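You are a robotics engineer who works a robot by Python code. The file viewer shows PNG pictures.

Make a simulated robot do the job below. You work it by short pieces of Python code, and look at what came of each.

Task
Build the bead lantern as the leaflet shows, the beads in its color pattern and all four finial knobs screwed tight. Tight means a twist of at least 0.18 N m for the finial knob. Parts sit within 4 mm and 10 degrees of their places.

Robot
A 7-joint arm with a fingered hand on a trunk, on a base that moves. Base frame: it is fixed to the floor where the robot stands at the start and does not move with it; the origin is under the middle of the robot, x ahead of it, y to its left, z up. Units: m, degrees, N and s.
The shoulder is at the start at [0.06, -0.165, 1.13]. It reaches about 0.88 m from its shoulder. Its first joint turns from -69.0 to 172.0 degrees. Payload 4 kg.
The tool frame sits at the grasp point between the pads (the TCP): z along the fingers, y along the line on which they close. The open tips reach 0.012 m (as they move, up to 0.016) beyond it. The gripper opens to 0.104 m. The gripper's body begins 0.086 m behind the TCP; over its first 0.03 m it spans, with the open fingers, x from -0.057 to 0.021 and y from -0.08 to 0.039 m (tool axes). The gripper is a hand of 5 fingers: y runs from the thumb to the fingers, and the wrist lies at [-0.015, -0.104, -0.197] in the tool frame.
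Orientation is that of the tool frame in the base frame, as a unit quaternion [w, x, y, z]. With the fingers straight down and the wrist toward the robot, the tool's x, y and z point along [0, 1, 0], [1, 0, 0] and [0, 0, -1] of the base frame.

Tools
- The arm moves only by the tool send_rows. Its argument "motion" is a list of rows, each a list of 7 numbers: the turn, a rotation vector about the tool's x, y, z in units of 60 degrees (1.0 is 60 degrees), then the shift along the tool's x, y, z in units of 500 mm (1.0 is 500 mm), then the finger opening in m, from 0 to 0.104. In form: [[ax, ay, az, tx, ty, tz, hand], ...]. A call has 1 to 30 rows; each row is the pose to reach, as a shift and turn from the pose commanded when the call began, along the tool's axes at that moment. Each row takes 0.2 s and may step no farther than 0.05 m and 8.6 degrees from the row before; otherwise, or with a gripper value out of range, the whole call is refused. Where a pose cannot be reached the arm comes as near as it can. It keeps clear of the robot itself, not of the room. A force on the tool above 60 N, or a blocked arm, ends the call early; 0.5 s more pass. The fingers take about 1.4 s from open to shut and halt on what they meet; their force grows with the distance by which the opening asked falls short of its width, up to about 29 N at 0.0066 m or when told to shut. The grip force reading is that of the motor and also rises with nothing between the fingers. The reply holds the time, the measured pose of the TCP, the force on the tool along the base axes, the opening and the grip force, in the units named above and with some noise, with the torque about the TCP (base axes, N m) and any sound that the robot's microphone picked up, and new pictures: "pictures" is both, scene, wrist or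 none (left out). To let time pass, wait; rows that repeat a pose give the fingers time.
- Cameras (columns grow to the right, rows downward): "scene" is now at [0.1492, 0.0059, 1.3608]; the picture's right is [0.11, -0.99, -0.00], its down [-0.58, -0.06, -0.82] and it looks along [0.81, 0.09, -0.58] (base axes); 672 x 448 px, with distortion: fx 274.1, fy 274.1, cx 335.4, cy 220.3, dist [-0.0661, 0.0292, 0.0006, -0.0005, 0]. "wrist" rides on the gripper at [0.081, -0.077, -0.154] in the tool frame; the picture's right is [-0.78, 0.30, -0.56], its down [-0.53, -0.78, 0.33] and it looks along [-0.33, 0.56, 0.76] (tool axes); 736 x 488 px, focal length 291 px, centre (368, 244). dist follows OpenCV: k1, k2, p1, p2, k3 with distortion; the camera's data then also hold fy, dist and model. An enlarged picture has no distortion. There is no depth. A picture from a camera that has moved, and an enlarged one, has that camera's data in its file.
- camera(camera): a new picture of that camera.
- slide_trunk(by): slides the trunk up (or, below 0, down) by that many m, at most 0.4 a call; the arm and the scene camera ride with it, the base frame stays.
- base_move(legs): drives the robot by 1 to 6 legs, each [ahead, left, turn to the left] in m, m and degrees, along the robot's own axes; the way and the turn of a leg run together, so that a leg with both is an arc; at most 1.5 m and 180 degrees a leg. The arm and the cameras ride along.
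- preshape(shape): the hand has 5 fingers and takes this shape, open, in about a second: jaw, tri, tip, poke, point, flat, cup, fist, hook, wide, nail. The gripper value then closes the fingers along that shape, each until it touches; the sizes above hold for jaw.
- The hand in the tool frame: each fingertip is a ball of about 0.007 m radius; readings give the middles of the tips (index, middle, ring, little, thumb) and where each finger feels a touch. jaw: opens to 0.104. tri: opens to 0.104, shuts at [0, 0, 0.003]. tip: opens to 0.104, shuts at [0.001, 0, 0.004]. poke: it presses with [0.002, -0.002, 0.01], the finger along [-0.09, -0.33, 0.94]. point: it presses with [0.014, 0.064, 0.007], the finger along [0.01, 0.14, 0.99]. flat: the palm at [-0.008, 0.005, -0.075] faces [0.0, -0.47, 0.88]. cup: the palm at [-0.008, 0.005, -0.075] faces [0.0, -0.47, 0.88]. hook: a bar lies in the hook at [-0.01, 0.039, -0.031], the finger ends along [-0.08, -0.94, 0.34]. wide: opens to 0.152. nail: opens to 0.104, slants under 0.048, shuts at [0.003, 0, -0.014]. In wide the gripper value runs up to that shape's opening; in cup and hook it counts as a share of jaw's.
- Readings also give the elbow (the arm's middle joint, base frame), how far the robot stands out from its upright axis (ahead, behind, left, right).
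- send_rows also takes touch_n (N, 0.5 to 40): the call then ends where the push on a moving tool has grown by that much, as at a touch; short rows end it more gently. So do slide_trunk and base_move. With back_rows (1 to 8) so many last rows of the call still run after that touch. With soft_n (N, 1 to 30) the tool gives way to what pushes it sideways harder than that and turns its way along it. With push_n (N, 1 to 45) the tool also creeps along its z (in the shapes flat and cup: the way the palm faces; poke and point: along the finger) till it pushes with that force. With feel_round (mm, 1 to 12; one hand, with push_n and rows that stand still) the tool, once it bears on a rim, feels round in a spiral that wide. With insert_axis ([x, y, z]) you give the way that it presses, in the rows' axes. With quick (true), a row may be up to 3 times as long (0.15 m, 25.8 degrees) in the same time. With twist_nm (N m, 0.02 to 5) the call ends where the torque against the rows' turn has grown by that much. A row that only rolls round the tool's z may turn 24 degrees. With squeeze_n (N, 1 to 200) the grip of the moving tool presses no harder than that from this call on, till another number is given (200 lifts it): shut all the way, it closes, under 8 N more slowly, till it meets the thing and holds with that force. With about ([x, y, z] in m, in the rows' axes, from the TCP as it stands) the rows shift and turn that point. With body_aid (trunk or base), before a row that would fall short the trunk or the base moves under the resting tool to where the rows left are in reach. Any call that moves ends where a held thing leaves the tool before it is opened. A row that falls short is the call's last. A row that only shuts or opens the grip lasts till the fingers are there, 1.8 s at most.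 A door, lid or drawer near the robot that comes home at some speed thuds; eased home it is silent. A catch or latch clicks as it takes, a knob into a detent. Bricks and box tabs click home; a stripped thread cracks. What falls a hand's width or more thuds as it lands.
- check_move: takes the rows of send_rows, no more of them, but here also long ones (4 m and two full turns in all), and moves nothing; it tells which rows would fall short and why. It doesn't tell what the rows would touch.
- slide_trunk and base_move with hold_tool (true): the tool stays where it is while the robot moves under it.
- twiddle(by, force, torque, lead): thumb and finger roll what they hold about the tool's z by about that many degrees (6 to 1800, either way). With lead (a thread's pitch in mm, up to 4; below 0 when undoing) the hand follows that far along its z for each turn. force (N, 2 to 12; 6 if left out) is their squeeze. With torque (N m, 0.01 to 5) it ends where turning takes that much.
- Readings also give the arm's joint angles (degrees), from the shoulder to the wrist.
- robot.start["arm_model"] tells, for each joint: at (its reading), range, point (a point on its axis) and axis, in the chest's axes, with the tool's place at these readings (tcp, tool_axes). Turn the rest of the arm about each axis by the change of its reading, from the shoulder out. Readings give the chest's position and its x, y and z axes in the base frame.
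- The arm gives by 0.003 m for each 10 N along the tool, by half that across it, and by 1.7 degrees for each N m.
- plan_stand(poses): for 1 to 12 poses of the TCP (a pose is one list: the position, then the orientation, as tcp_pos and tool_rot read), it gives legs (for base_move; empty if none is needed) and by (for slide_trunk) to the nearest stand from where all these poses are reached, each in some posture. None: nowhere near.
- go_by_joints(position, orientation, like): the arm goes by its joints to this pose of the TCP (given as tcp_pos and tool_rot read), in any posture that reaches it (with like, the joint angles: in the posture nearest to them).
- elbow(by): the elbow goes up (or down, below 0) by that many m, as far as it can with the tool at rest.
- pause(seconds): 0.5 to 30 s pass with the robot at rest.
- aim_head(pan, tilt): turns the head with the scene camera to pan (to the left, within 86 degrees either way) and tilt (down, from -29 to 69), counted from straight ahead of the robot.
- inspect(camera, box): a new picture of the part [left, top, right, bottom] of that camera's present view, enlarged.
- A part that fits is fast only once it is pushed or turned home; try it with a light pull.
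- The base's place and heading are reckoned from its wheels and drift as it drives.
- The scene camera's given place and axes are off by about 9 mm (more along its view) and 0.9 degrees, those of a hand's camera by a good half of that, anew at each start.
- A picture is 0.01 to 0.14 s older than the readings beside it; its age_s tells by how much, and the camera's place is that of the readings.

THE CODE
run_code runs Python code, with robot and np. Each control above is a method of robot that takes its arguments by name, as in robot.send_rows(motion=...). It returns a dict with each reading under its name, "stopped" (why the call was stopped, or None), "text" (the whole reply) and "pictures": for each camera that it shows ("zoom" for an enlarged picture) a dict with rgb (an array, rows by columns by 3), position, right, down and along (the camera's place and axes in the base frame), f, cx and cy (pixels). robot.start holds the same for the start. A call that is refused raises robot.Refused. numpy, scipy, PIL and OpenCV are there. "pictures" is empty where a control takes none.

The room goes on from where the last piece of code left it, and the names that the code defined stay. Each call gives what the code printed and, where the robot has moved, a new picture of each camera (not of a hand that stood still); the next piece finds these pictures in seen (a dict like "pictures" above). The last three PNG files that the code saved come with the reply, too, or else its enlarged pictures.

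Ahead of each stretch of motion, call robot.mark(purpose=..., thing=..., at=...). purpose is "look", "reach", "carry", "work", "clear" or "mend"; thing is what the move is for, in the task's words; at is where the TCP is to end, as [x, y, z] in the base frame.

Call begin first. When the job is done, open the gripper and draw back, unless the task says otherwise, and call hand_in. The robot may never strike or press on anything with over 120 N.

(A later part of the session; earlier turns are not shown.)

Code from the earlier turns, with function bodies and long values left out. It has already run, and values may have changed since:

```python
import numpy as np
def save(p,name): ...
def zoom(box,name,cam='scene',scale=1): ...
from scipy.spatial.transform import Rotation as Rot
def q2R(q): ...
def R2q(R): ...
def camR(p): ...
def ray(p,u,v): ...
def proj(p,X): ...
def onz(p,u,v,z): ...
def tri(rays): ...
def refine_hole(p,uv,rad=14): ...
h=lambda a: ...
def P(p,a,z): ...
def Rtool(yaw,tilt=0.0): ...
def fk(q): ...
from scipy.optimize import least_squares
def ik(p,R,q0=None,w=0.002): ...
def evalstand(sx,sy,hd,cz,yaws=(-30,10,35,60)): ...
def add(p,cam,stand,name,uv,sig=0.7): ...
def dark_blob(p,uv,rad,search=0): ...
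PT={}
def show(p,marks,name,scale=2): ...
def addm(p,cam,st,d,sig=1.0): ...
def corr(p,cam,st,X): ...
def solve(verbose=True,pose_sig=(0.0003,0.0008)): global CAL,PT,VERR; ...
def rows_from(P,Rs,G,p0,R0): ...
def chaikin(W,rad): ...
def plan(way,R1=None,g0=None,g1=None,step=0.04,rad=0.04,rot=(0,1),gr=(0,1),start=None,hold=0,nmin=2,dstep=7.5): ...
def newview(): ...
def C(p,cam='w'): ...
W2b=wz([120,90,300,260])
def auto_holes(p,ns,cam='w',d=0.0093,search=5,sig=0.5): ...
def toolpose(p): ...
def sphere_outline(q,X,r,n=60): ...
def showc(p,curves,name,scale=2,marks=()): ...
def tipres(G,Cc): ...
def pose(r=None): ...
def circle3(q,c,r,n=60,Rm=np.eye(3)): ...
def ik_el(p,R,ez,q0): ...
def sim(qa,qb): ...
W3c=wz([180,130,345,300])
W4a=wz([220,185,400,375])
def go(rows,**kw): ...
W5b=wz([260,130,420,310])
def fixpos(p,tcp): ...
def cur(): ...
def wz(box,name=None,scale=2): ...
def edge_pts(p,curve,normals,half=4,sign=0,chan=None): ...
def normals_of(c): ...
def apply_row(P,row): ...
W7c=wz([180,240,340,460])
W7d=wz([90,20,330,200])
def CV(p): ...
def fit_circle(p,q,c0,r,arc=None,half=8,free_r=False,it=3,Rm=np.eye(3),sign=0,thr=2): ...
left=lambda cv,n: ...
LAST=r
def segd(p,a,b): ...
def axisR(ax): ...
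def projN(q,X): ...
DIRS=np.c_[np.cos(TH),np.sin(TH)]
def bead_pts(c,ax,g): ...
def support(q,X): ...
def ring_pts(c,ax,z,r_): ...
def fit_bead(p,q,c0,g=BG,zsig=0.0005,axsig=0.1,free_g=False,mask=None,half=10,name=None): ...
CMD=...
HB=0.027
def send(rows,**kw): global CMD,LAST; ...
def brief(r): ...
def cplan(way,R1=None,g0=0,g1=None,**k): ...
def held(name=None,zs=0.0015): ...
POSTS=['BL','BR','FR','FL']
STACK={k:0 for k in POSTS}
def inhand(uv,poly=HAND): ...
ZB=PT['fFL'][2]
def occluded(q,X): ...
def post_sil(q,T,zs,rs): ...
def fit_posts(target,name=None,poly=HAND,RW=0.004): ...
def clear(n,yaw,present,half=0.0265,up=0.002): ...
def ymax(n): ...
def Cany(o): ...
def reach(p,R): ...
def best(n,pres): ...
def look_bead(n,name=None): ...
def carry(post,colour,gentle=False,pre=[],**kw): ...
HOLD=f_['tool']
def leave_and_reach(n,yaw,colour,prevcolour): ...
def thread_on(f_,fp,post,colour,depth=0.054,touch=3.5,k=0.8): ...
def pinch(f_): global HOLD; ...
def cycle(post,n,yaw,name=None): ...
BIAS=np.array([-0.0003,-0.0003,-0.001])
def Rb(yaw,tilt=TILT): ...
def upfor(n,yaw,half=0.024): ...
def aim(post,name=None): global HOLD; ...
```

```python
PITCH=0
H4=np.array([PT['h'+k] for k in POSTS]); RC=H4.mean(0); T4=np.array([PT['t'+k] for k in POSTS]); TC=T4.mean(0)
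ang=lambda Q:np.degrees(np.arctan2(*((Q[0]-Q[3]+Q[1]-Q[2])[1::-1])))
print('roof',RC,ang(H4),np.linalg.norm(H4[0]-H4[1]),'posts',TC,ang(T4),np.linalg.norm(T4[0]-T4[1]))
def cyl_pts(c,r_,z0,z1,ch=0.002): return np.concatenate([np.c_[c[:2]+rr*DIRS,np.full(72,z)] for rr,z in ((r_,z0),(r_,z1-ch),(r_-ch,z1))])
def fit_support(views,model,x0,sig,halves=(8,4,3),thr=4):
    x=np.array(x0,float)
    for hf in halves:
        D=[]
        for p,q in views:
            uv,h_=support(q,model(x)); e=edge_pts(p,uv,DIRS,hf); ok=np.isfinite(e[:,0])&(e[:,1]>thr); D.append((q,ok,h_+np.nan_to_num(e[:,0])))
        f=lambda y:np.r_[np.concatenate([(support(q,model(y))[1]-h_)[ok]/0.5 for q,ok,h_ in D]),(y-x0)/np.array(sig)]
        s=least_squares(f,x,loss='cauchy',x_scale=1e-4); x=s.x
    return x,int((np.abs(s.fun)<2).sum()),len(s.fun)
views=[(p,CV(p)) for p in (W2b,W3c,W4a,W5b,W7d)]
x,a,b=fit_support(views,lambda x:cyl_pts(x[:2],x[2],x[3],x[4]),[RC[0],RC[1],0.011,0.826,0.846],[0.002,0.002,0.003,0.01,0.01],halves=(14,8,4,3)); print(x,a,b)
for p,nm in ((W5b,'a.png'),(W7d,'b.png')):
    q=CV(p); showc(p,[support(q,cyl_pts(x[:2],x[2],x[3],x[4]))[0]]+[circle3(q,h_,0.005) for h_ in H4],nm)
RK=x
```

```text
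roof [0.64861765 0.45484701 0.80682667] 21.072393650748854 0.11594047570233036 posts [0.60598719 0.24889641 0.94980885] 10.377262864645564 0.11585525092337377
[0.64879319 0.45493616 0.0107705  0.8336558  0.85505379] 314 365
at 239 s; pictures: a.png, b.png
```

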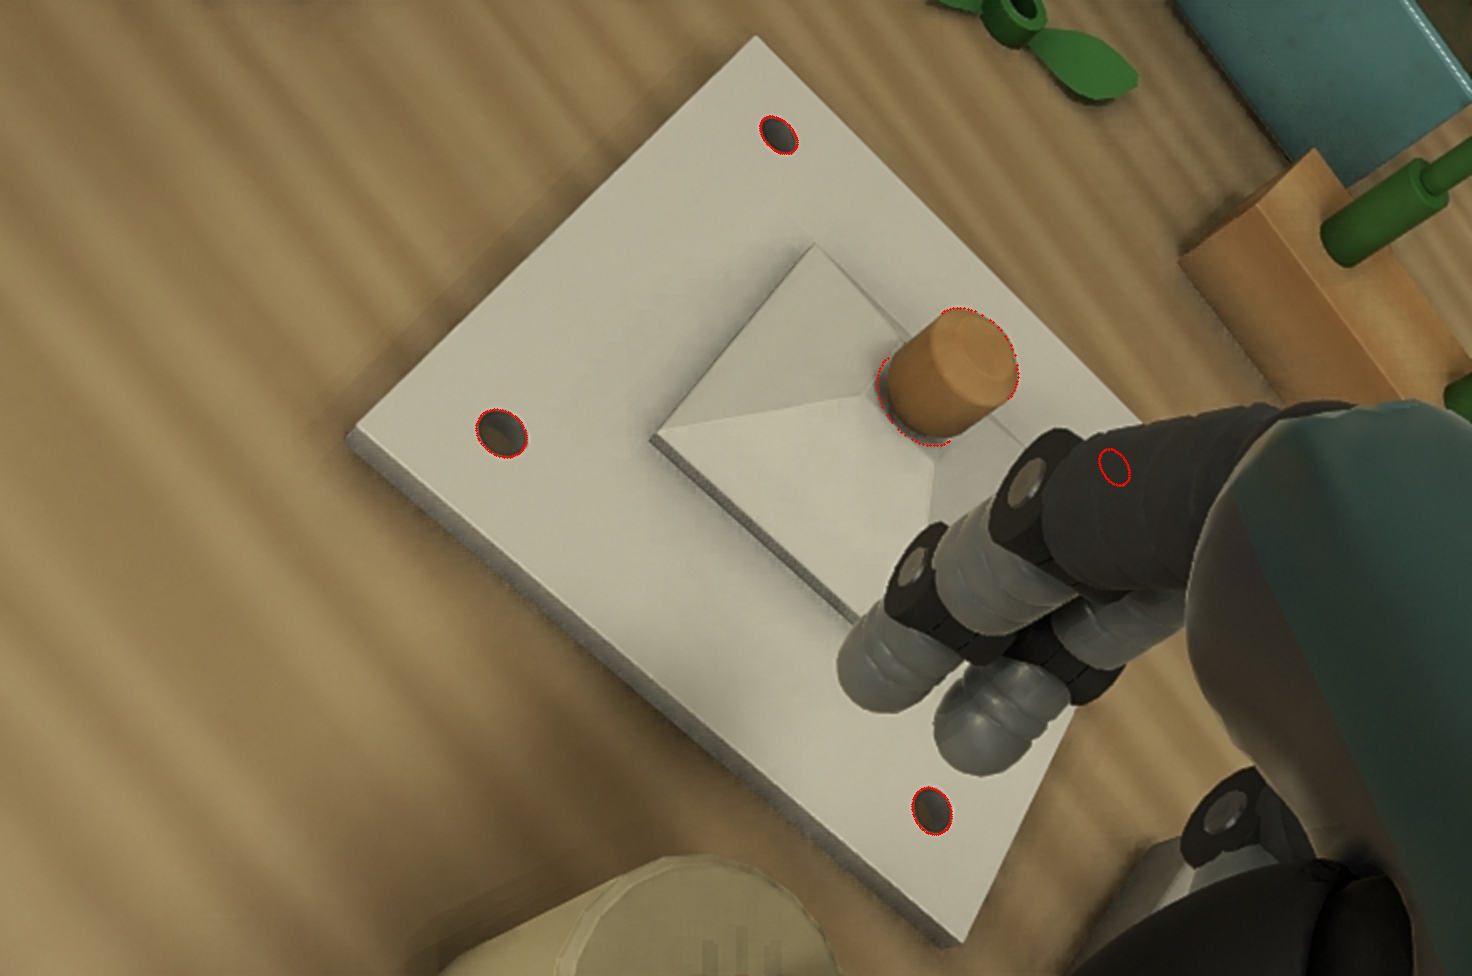

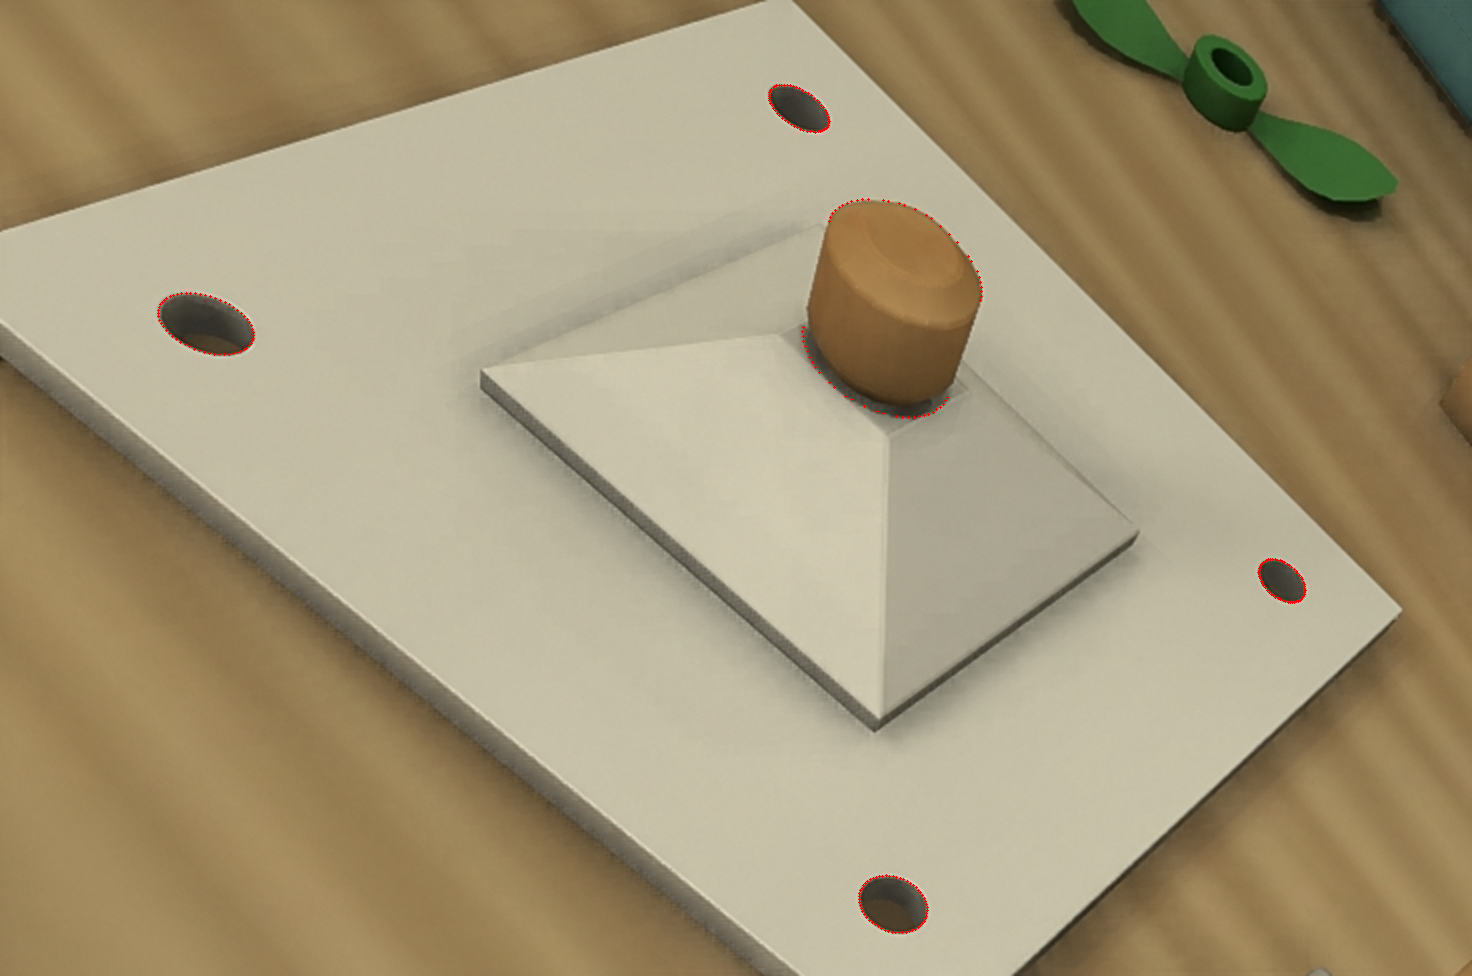

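```python
YR=45; R=Rtool(YR)
gp=np.array([RK[0],RK[1],0.8465])-R@np.array([0.0002,-0.0006,0.0035])-BIAS
p0=CMD[0]
robot.mark(purpose='clear',thing='white bead',at=[float(p0[0]),float(p0[1]),0.985])
send([[0,0,0,0,0,0,0.038]]); STACK['FL']+=1; print(STACK)
robot.mark(purpose='reach',thing='roof',at=[float(v) for v in gp])
r=go(cplan([np.r_[p0[:2],0.99],np.r_[gp[:2],0.99],gp+[0,0,0.035]],R,0.038,0.036,rad=[0.025,0.045],rot=(0.2,0.8)))
newview(); Wr=wz([230,200,450,440]); q=C(Wr); t,R_=cur()
x,a,b=fit_support([(Wr,q)],lambda x:cyl_pts(x[:2],RK[2],0.8355,RK[4]),RK[:2],[0.002,0.002]); print(x,RK[:2],a,b)
showc(Wr,[support(q,cyl_pts(x[:2],RK[2],0.8355,RK[4]))[0]]+[circle3(q,h_,0.005) for h_ in H4],'a.png')
```

```text
t 240.6 pos [0.5396 0.2938 0.9241] yaw 34.8 F [0.0, 0.5, -0.6] M [0.01, -0.03, 0.0] w 0.0389 gf 0.0 stop None
   > mean force: [-0.4, 0.17, 0.13]
   meas-cmd [ 0.1 -1.3  1. ] [ 0.2   0.04 -0.19]
{'BL': 4, 'BR': 4, 'FR': 4, 'FL': 4}
t 243.3 pos [0.649  0.4558 0.8866] yaw 45.3 F [0.9, -0.7, -0.3] M [-0.01, 0.06, -0.01] w 0.037 gf 0.0 stop None
   meas-cmd [-0.7  0.2  0.6] [0.13 0.21 0.27]
   q [81.2, 8.8, -83.3, 80.8, 57.7, -64.1, 40.3] elbow [0.5154, 0.0562, 1.0661]
[0.64895056 0.45501792] [0.64879319 0.45493616] 54 74
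at 243 s; pictures: scene, wrist, a.png
```

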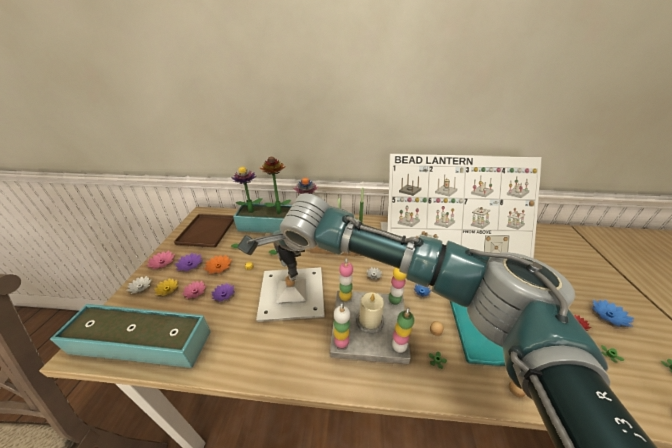

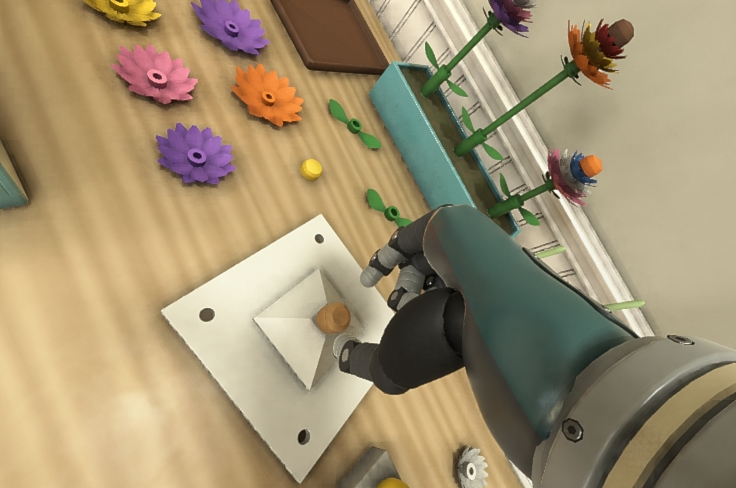

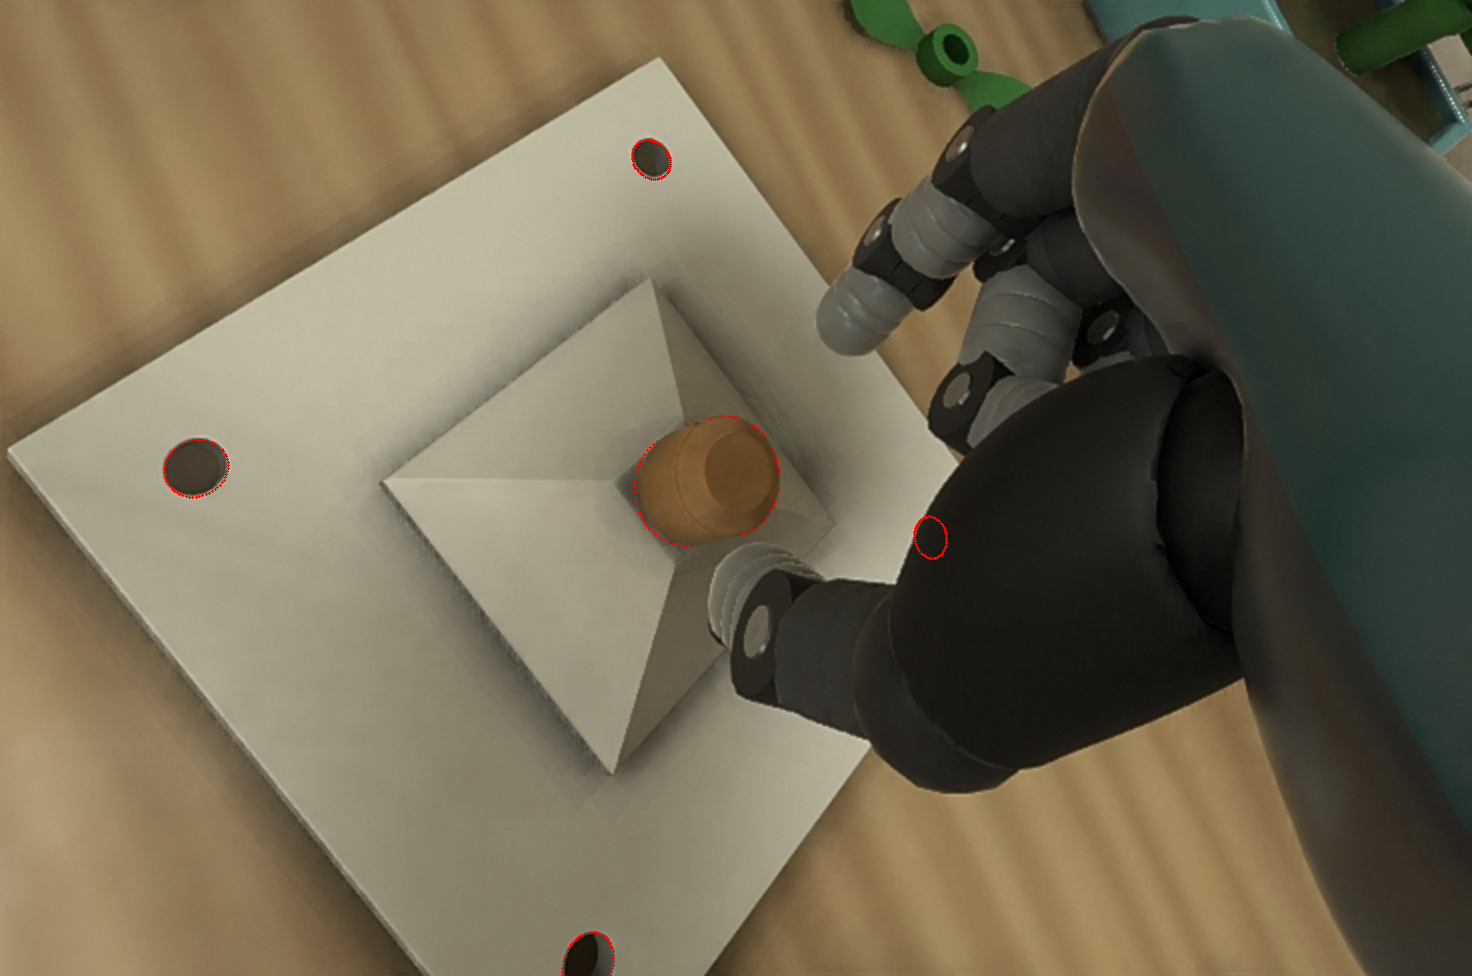

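```python
gp=gp+[0.0002,0,-0.0015]
rows=cplan([gp],None,0.036,step=0.02); rows.append(rows[-1][:6]+[0.0])
r=go(rows,squeeze_n=12); print(r['fingertips'])
LOC=np.array([Rot.from_euler('z',-ang(H4),degrees=True).apply(h_-RC) for h_ in H4]); LOC=np.sign(LOC.round(3))*0.05795; LOC[:,2]=0; print(LOC)
def roof_R(x): return Rot.from_rotvec([x[4],x[5],0]).as_matrix()@Rot.from_euler('z',x[3]).as_matrix()
def fit_roof(x0,name=None,halves=(25,10,4,3),zs=0.002):
    """x: centre of the plate's top, yaw, tilt x, tilt y"""
    x=np.array(x0,float); full=wz([0,0,736,488]); qf=C(full); views=[]
    hole=lambda x,i:x[:3]+(LOC[i]+np.c_[0.005*DIRS,np.zeros(72)])@roof_R(x).T
    for i in range(4):
        uv=projN(qf,hole(x,i)).mean(0)
        if inhand([uv])[0] or not(8<uv[0]<728 and 8<uv[1]<480): continue
        cen_=np.clip(uv,[62,41],[674,447]); p=wz(np.r_[cen_-[62,41],cen_+[62,41]]); views.append((i,p,C(p)))
    for hf in halves:
        D=[]
        for i,p,q in views:
            uv,h_=support(q,hole(x,i)); e=edge_pts(p,uv,DIRS,hf,sign=1); ok=np.isfinite(e[:,0])&(e[:,1]>5); D.append((i,q,ok,h_+np.nan_to_num(e[:,0])))
        f=lambda y:np.r_[np.concatenate([(support(q,hole(y,i))[1]-h_)[ok]/0.7 for i,q,ok,h_ in D]),4*(y-x0)/np.array([0.003,0.003,zs,0.05,0.03,0.03])]
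        s=least_squares(f,x,loss='cauchy',x_scale=[1e-4]*3+[1e-3]*3,f_scale=max(1,hf/3)); x=s.x
    if name: showc(full,[projN(qf,hole(x,i))[::4] for i in range(4)],name)
    print('roof',x[:3].round(4),'yaw',np.degrees(x[3]).round(2),'tilt',np.degrees(x[4:]).round(2),'holes',[v[0] for v in views],int((np.abs(s.fun)<2).sum()),len(s.fun))
    return x
newview(); XR=fit_roof(np.r_[RC,np.radians(ang(H4)),0,0],'a.png')
t,R=cur(); RH=R.T@(XR[:3]-t); RRH=R.T@roof_R(XR); print(RH)
```

```text
t 245.8 pos [0.6475 0.4565 0.8492] yaw 45.3 F [-0.3, 0.1, 0.1] M [-0.01, 0.02, 0.02] w 0.0178 gf 6.5 stop None
   > touch: [[0.0001, 0.0099, 0.0038], -, -, -, [-0.0001, -0.012, 0.0024]]
   meas-cmd [-2.4  0.9 -0.3] [0.2  0.16 0.25]
   q [78.4, 8.5, -85.8, 79.7, 54.9, -60.7, 41.4] elbow [0.5125, 0.0601, 1.0506]
[[0.0007, 0.0144, 0.0033], [-0.0087, -0.0038, -0.0522], [-0.0249, -0.007, -0.0597], [-0.0356, -0.0086, -0.0661], [0.0001, -0.0182, 0.0028]]
[[ 0.05795  0.05795  0.     ]
 [ 0.05795 -0.05795  0.     ]
 [-0.05795 -0.05795  0.     ]
 [-0.05795  0.05795  0.     ]]
roof [0.6479 0.4545 0.8068] yaw 21.1 tilt [0.33 0.2 ] holes [0, 2, 3] 191 222
[-0.00185568 -0.00116537  0.04239569]
at 246 s; pictures: scene, wrist, a.png
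```

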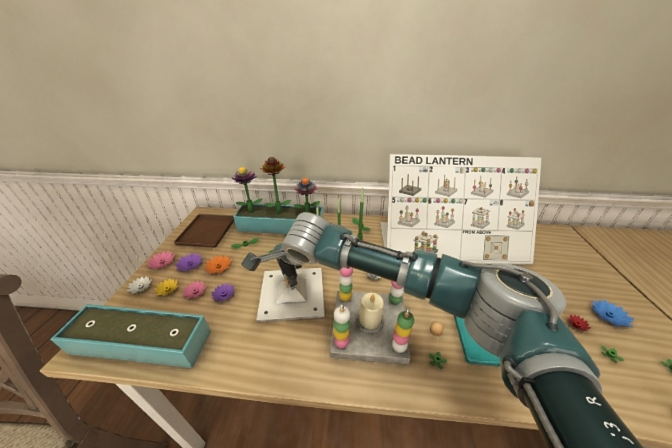

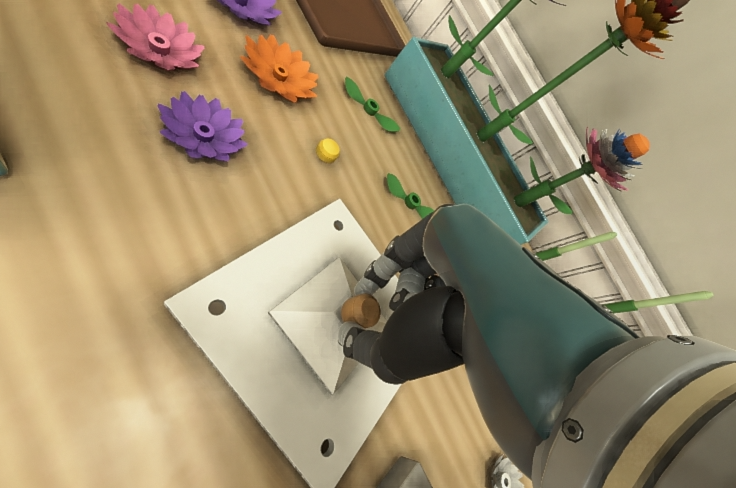

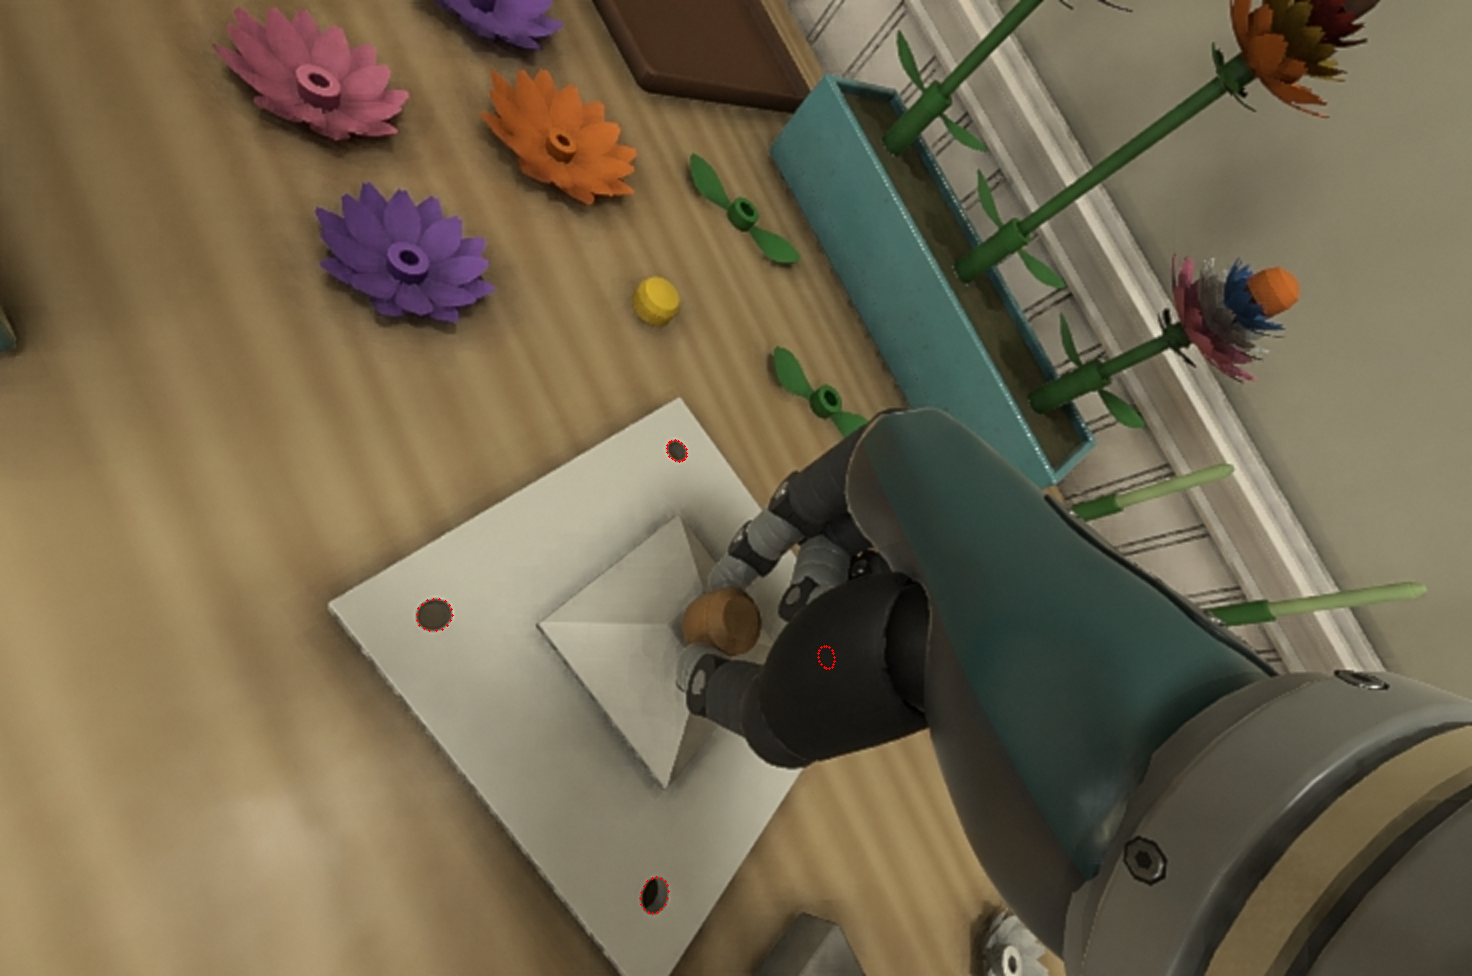

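```python
dyaw=ang(T4)-np.degrees(XR[3]); Rp=Rot.from_euler('z',dyaw,degrees=True).as_matrix()@CMD[1]
tg=np.r_[TC[:2],TC[2]+0.0068+0.014]-Rp@RH-BIAS; p0,R0=CMD
robot.mark(purpose='carry',thing='roof',at=[float(tg[0]),float(tg[1]),0.981])
rows=rows_from([p0+[0,0,0.003]],[R0],[0],p0,R0)+cplan([np.r_[p0[:2],1.027],np.r_[tg[:2],1.027],tg],Rp,0,rad=[0.025,0.012],rot=(0.4,0.9),step=0.03,hold=1)
r=go(rows)
def roof_guess():
    t,R=cur(); M=R@RRH; z=M[:,2]; tl=np.array([-z[1],z[0]]); M2=Rot.from_rotvec([-tl[0],-tl[1],0]).as_matrix()@M
    return np.r_[t+R@RH,np.arctan2(M2[1,0],M2[0,0]),tl]
newview(); XR=fit_roof(roof_guess(),'a.png',halves=(35,12,4,3))
zoom([310,230,440,370],'b.png',scale=2)
```

```text
t 249.6 pos [0.604  0.252  1.0136] yaw 34.7 F [-0.3, 0.9, -1.6] M [0.01, 0.02, -0.02] w 0.0167 gf 12.4 stop None
   > touch: [[0.0, 0.0103, 0.0043], -, -, -, [-0.0004, -0.0104, 0.003]]
   meas-cmd [-2.3  0.6 -0.4] [0.08 0.16 0.47]
   q [88.4, 40.3, -72.2, 115.3, 68.1, -81.3, 48.9] elbow [0.4792, -0.1232, 1.1231]
roof [0.6039 0.2506 0.9711] yaw 9.46 tilt [1.16 0.55] holes [0, 2, 3] 212 222
at 250 s; pictures: scene, wrist, a.png, b.png
```

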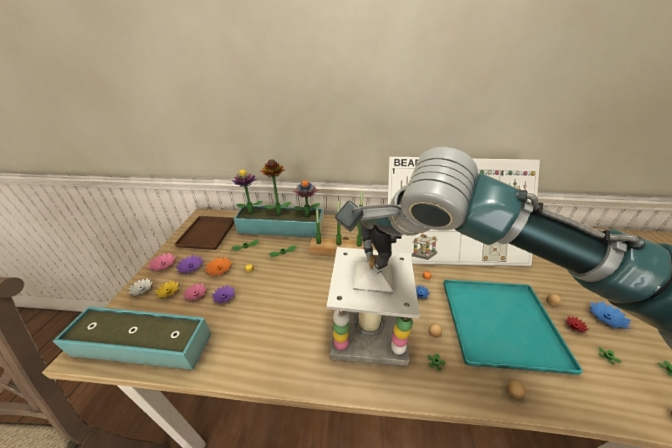

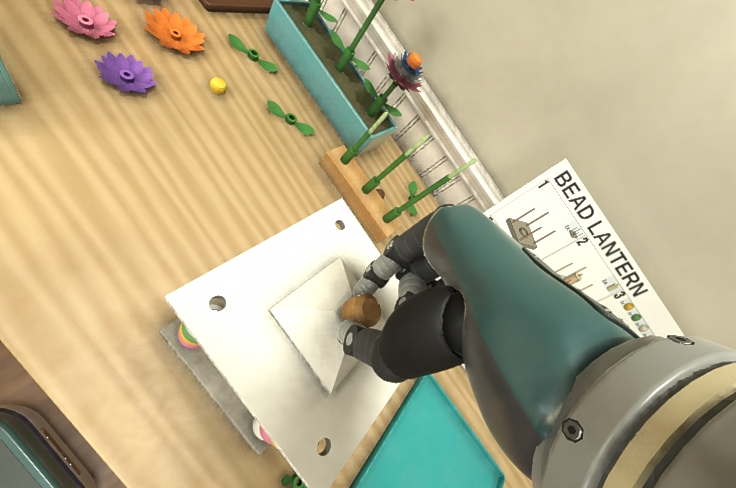

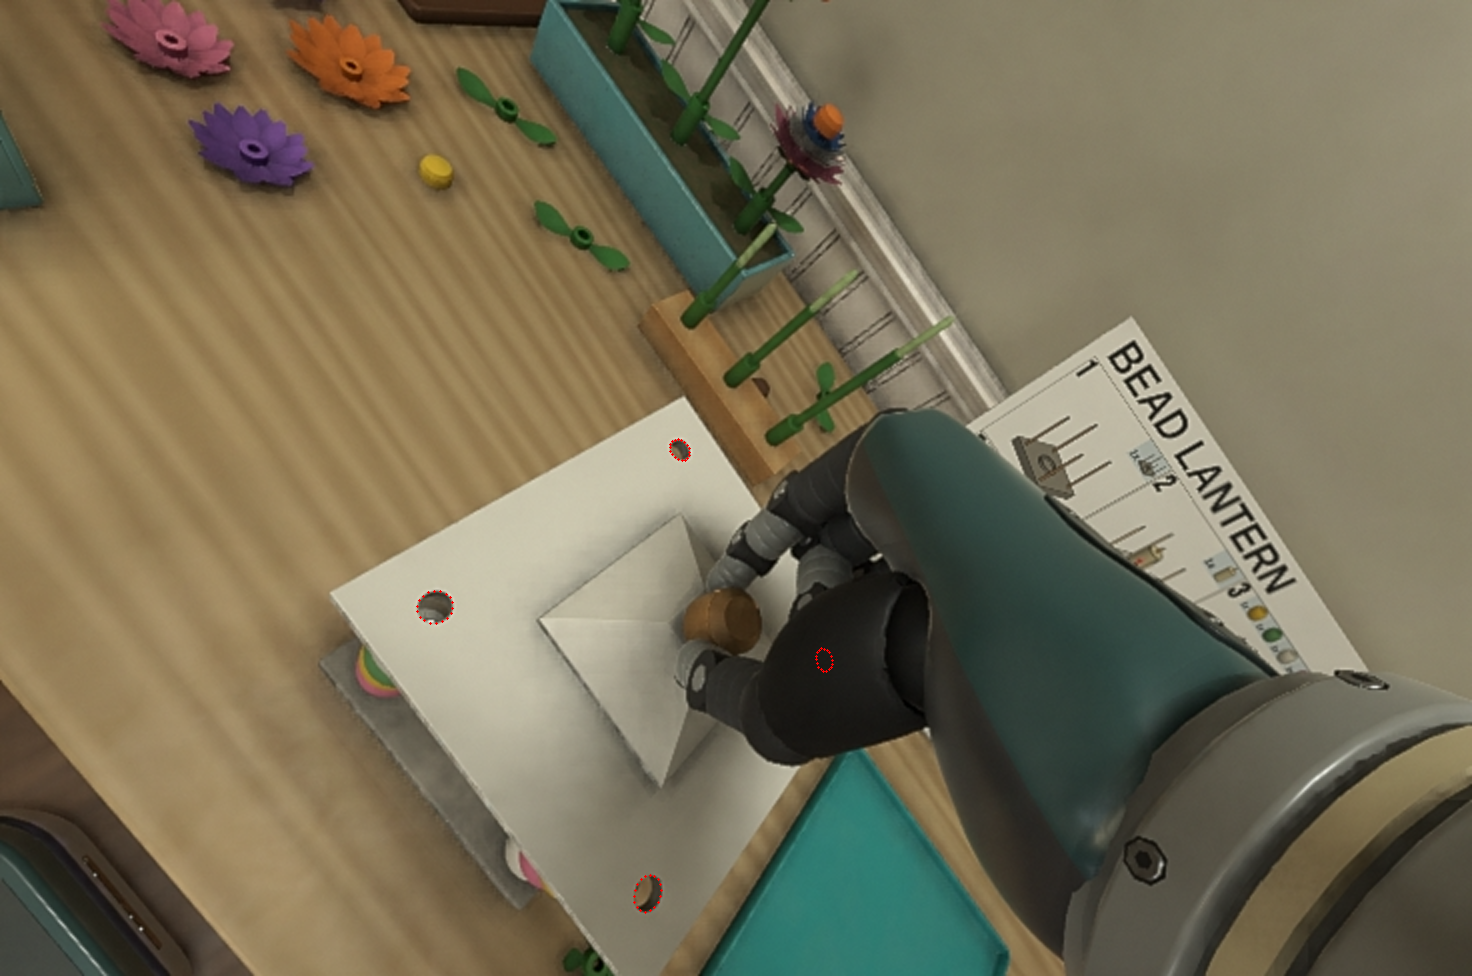

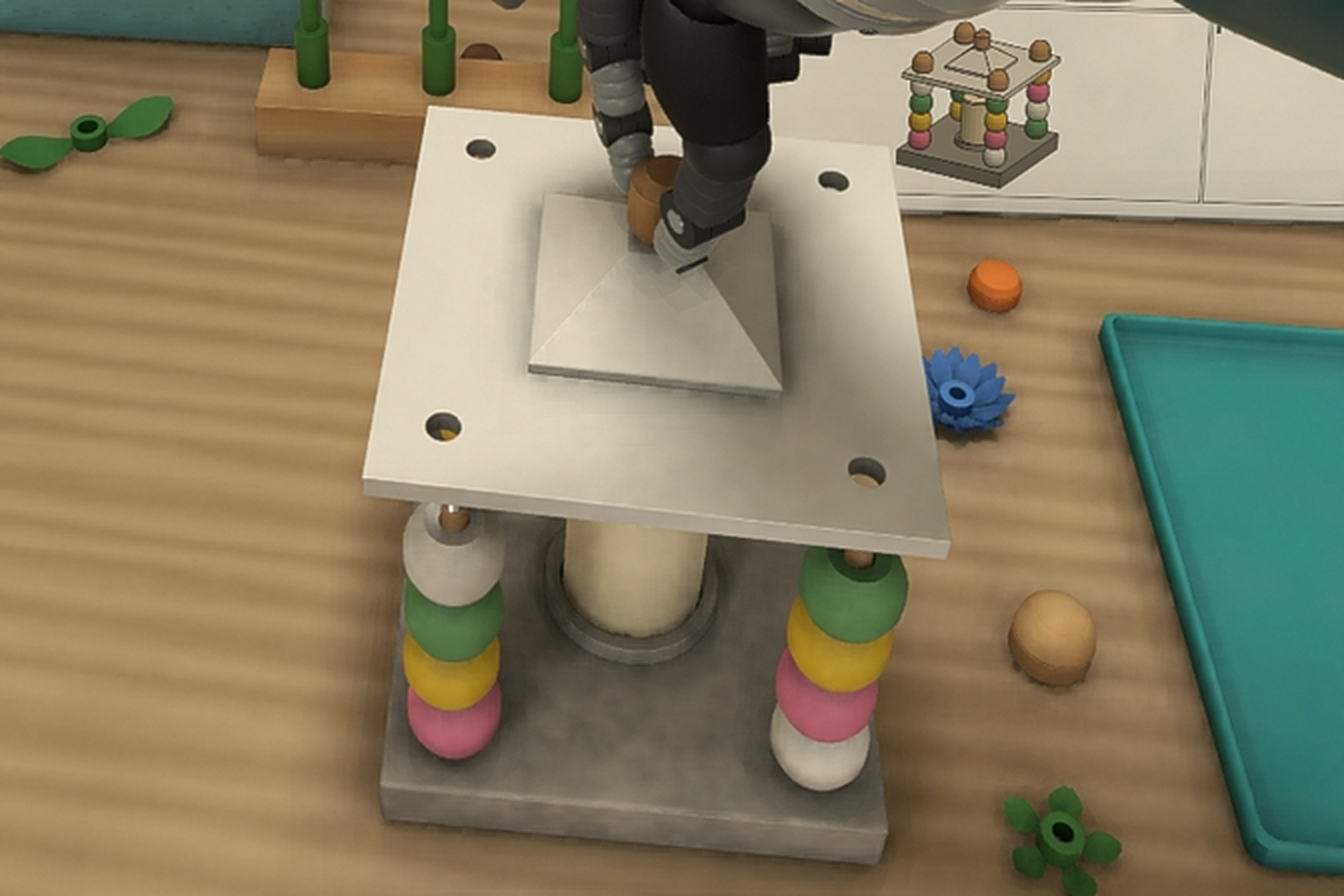

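```python
Wh=wz([155,275,279,357]); q=C(Wh)
hole=lambda x,i,dz=0:x[:3]+(LOC[i]+np.c_[0.005*DIRS,np.full(72,dz)])@roof_R(x).T
# base corners from an earlier close view
qq=CV(W7c); cFL=onz(qq,229/2,351/2,ZB); print('base corner FL',cFL, 'rel',Rot.from_euler('z',-ang(T4),degrees=True).apply(cFL-TC))
showc(Wh,[projN(q,hole(XR,3)),projN(q,hole(XR,3,-0.006))[::2],circle3(q,PT['tFL'],0.002,30),circle3(q,PT['tFL']-[0,0,0.001],0.003,30)],'a.png',marks=[(proj(q,cFL),'corner')])
```

```text
base corner FL [0.51379768 0.31219974 0.82344255] rel [-0.07927881  0.07887386 -0.1263663 ]
at 250 s; pictures: a.png
```

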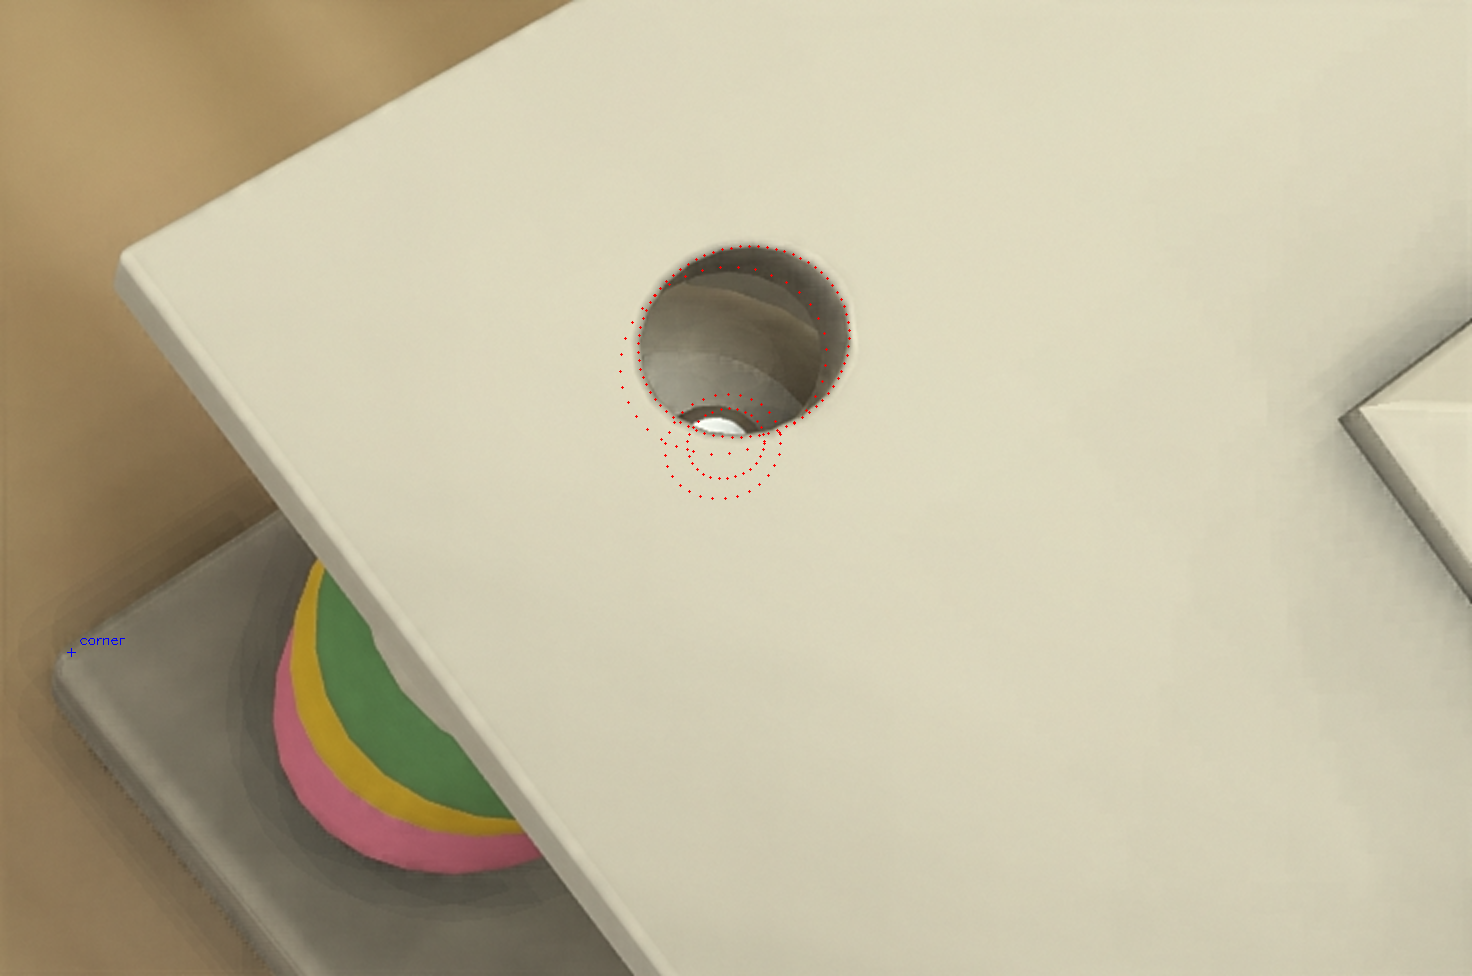

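```python
sh=onz(q,716/2,452/2,PT['tFL'][2])-PT['tFL']; print('shift',sh*1e3)
def roof_step(XR,sh,zbot,k=0.5,tb=(0.25,0.15)):
    t,R=cur(); lag=(t-CMD[0]-BIAS-sh)*[1,1,0]
    xt=XR.copy(); xt[4:]-=np.radians(tb)
    dR=Rot.from_euler('z',ang(T4),degrees=True).as_matrix()@roof_R(xt).T
    want=np.r_[TC[:2]+sh[:2],zbot+0.0068]+k*lag
    newt=want+dR@(t-XR[:3])
    print('lag',(lag*1e3).round(1),'move',((newt-t)*1e3).round(1),'turn',np.degrees(Rot.from_matrix(dR).as_rotvec()).round(2))
    return CMD[0]+(newt-t),dR@CMD[1]
pn,Rn=roof_step(XR,sh,TC[2]+0.003); p0,R0=CMD
r=go(rows_from([np.r_[pn[:2],p0[2]-0.003],np.r_[pn[:2],p0[2]-0.008],pn],[Rn]*3,[0]*3,p0,R0),touch_n=3)
t,R=cur(); newview(); XR=fit_roof(np.r_[TC[:2],TC[2]+0.0098,np.radians(ang(T4)),0,0],halves=(30,12,4,3))
Wh=wz([155,275,279,357]); q=C(Wh)
showc(Wh,[projN(q,hole(XR,3)),projN(q,hole(XR,3,-0.0065))[::2],circle3(q,PT['tFL'],0.002,30),circle3(q,PT['tFL']-[0,0,0.001],0.003,30)],'a.png',marks=[(proj(q,cFL),'corner')])
Wh2=wz([250,400,374,482]); q2=C(Wh2)
showc(Wh2,[projN(q2,hole(XR,2)),projN(q2,hole(XR,2,-0.0065))[::2],circle3(q2,PT['tFR'],0.002,30),circle3(q2,PT['tFR']-[0,0,0.001],0.003,30)],'b.png')
```

```text
shift [-0.66071034 -0.2174714   0.        ]
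lag [-1.3  1.1  0. ] move [  0.5  -0.6 -11.5] turn [-0.9  -0.4   0.92]
t 250.6 pos [0.6051 0.2512 1.0019] yaw 35.3 F [0.9, -0.3, -1.5] M [0.02, -0.01, -0.01] w 0.0158 gf 11.4 stop None
   > touch: [[-0.0004, 0.0095, 0.0038], -, -, -, [0.0005, -0.0112, 0.0019]]
   meas-cmd [-1.5  0.5 -0.6] [ 0.14 -0.15  0.13]
   q [87.5, 40.4, -73.0, 115.7, 66.5, -80.7, 48.2] elbow [0.4802, -0.1227, 1.1177]
roof [0.605  0.2493 0.9634] yaw 9.5 tilt [ 0.14 -4.87] holes [0, 2, 3] 28 45
at 251 s; pictures: scene, wrist, a.png, b.png
```

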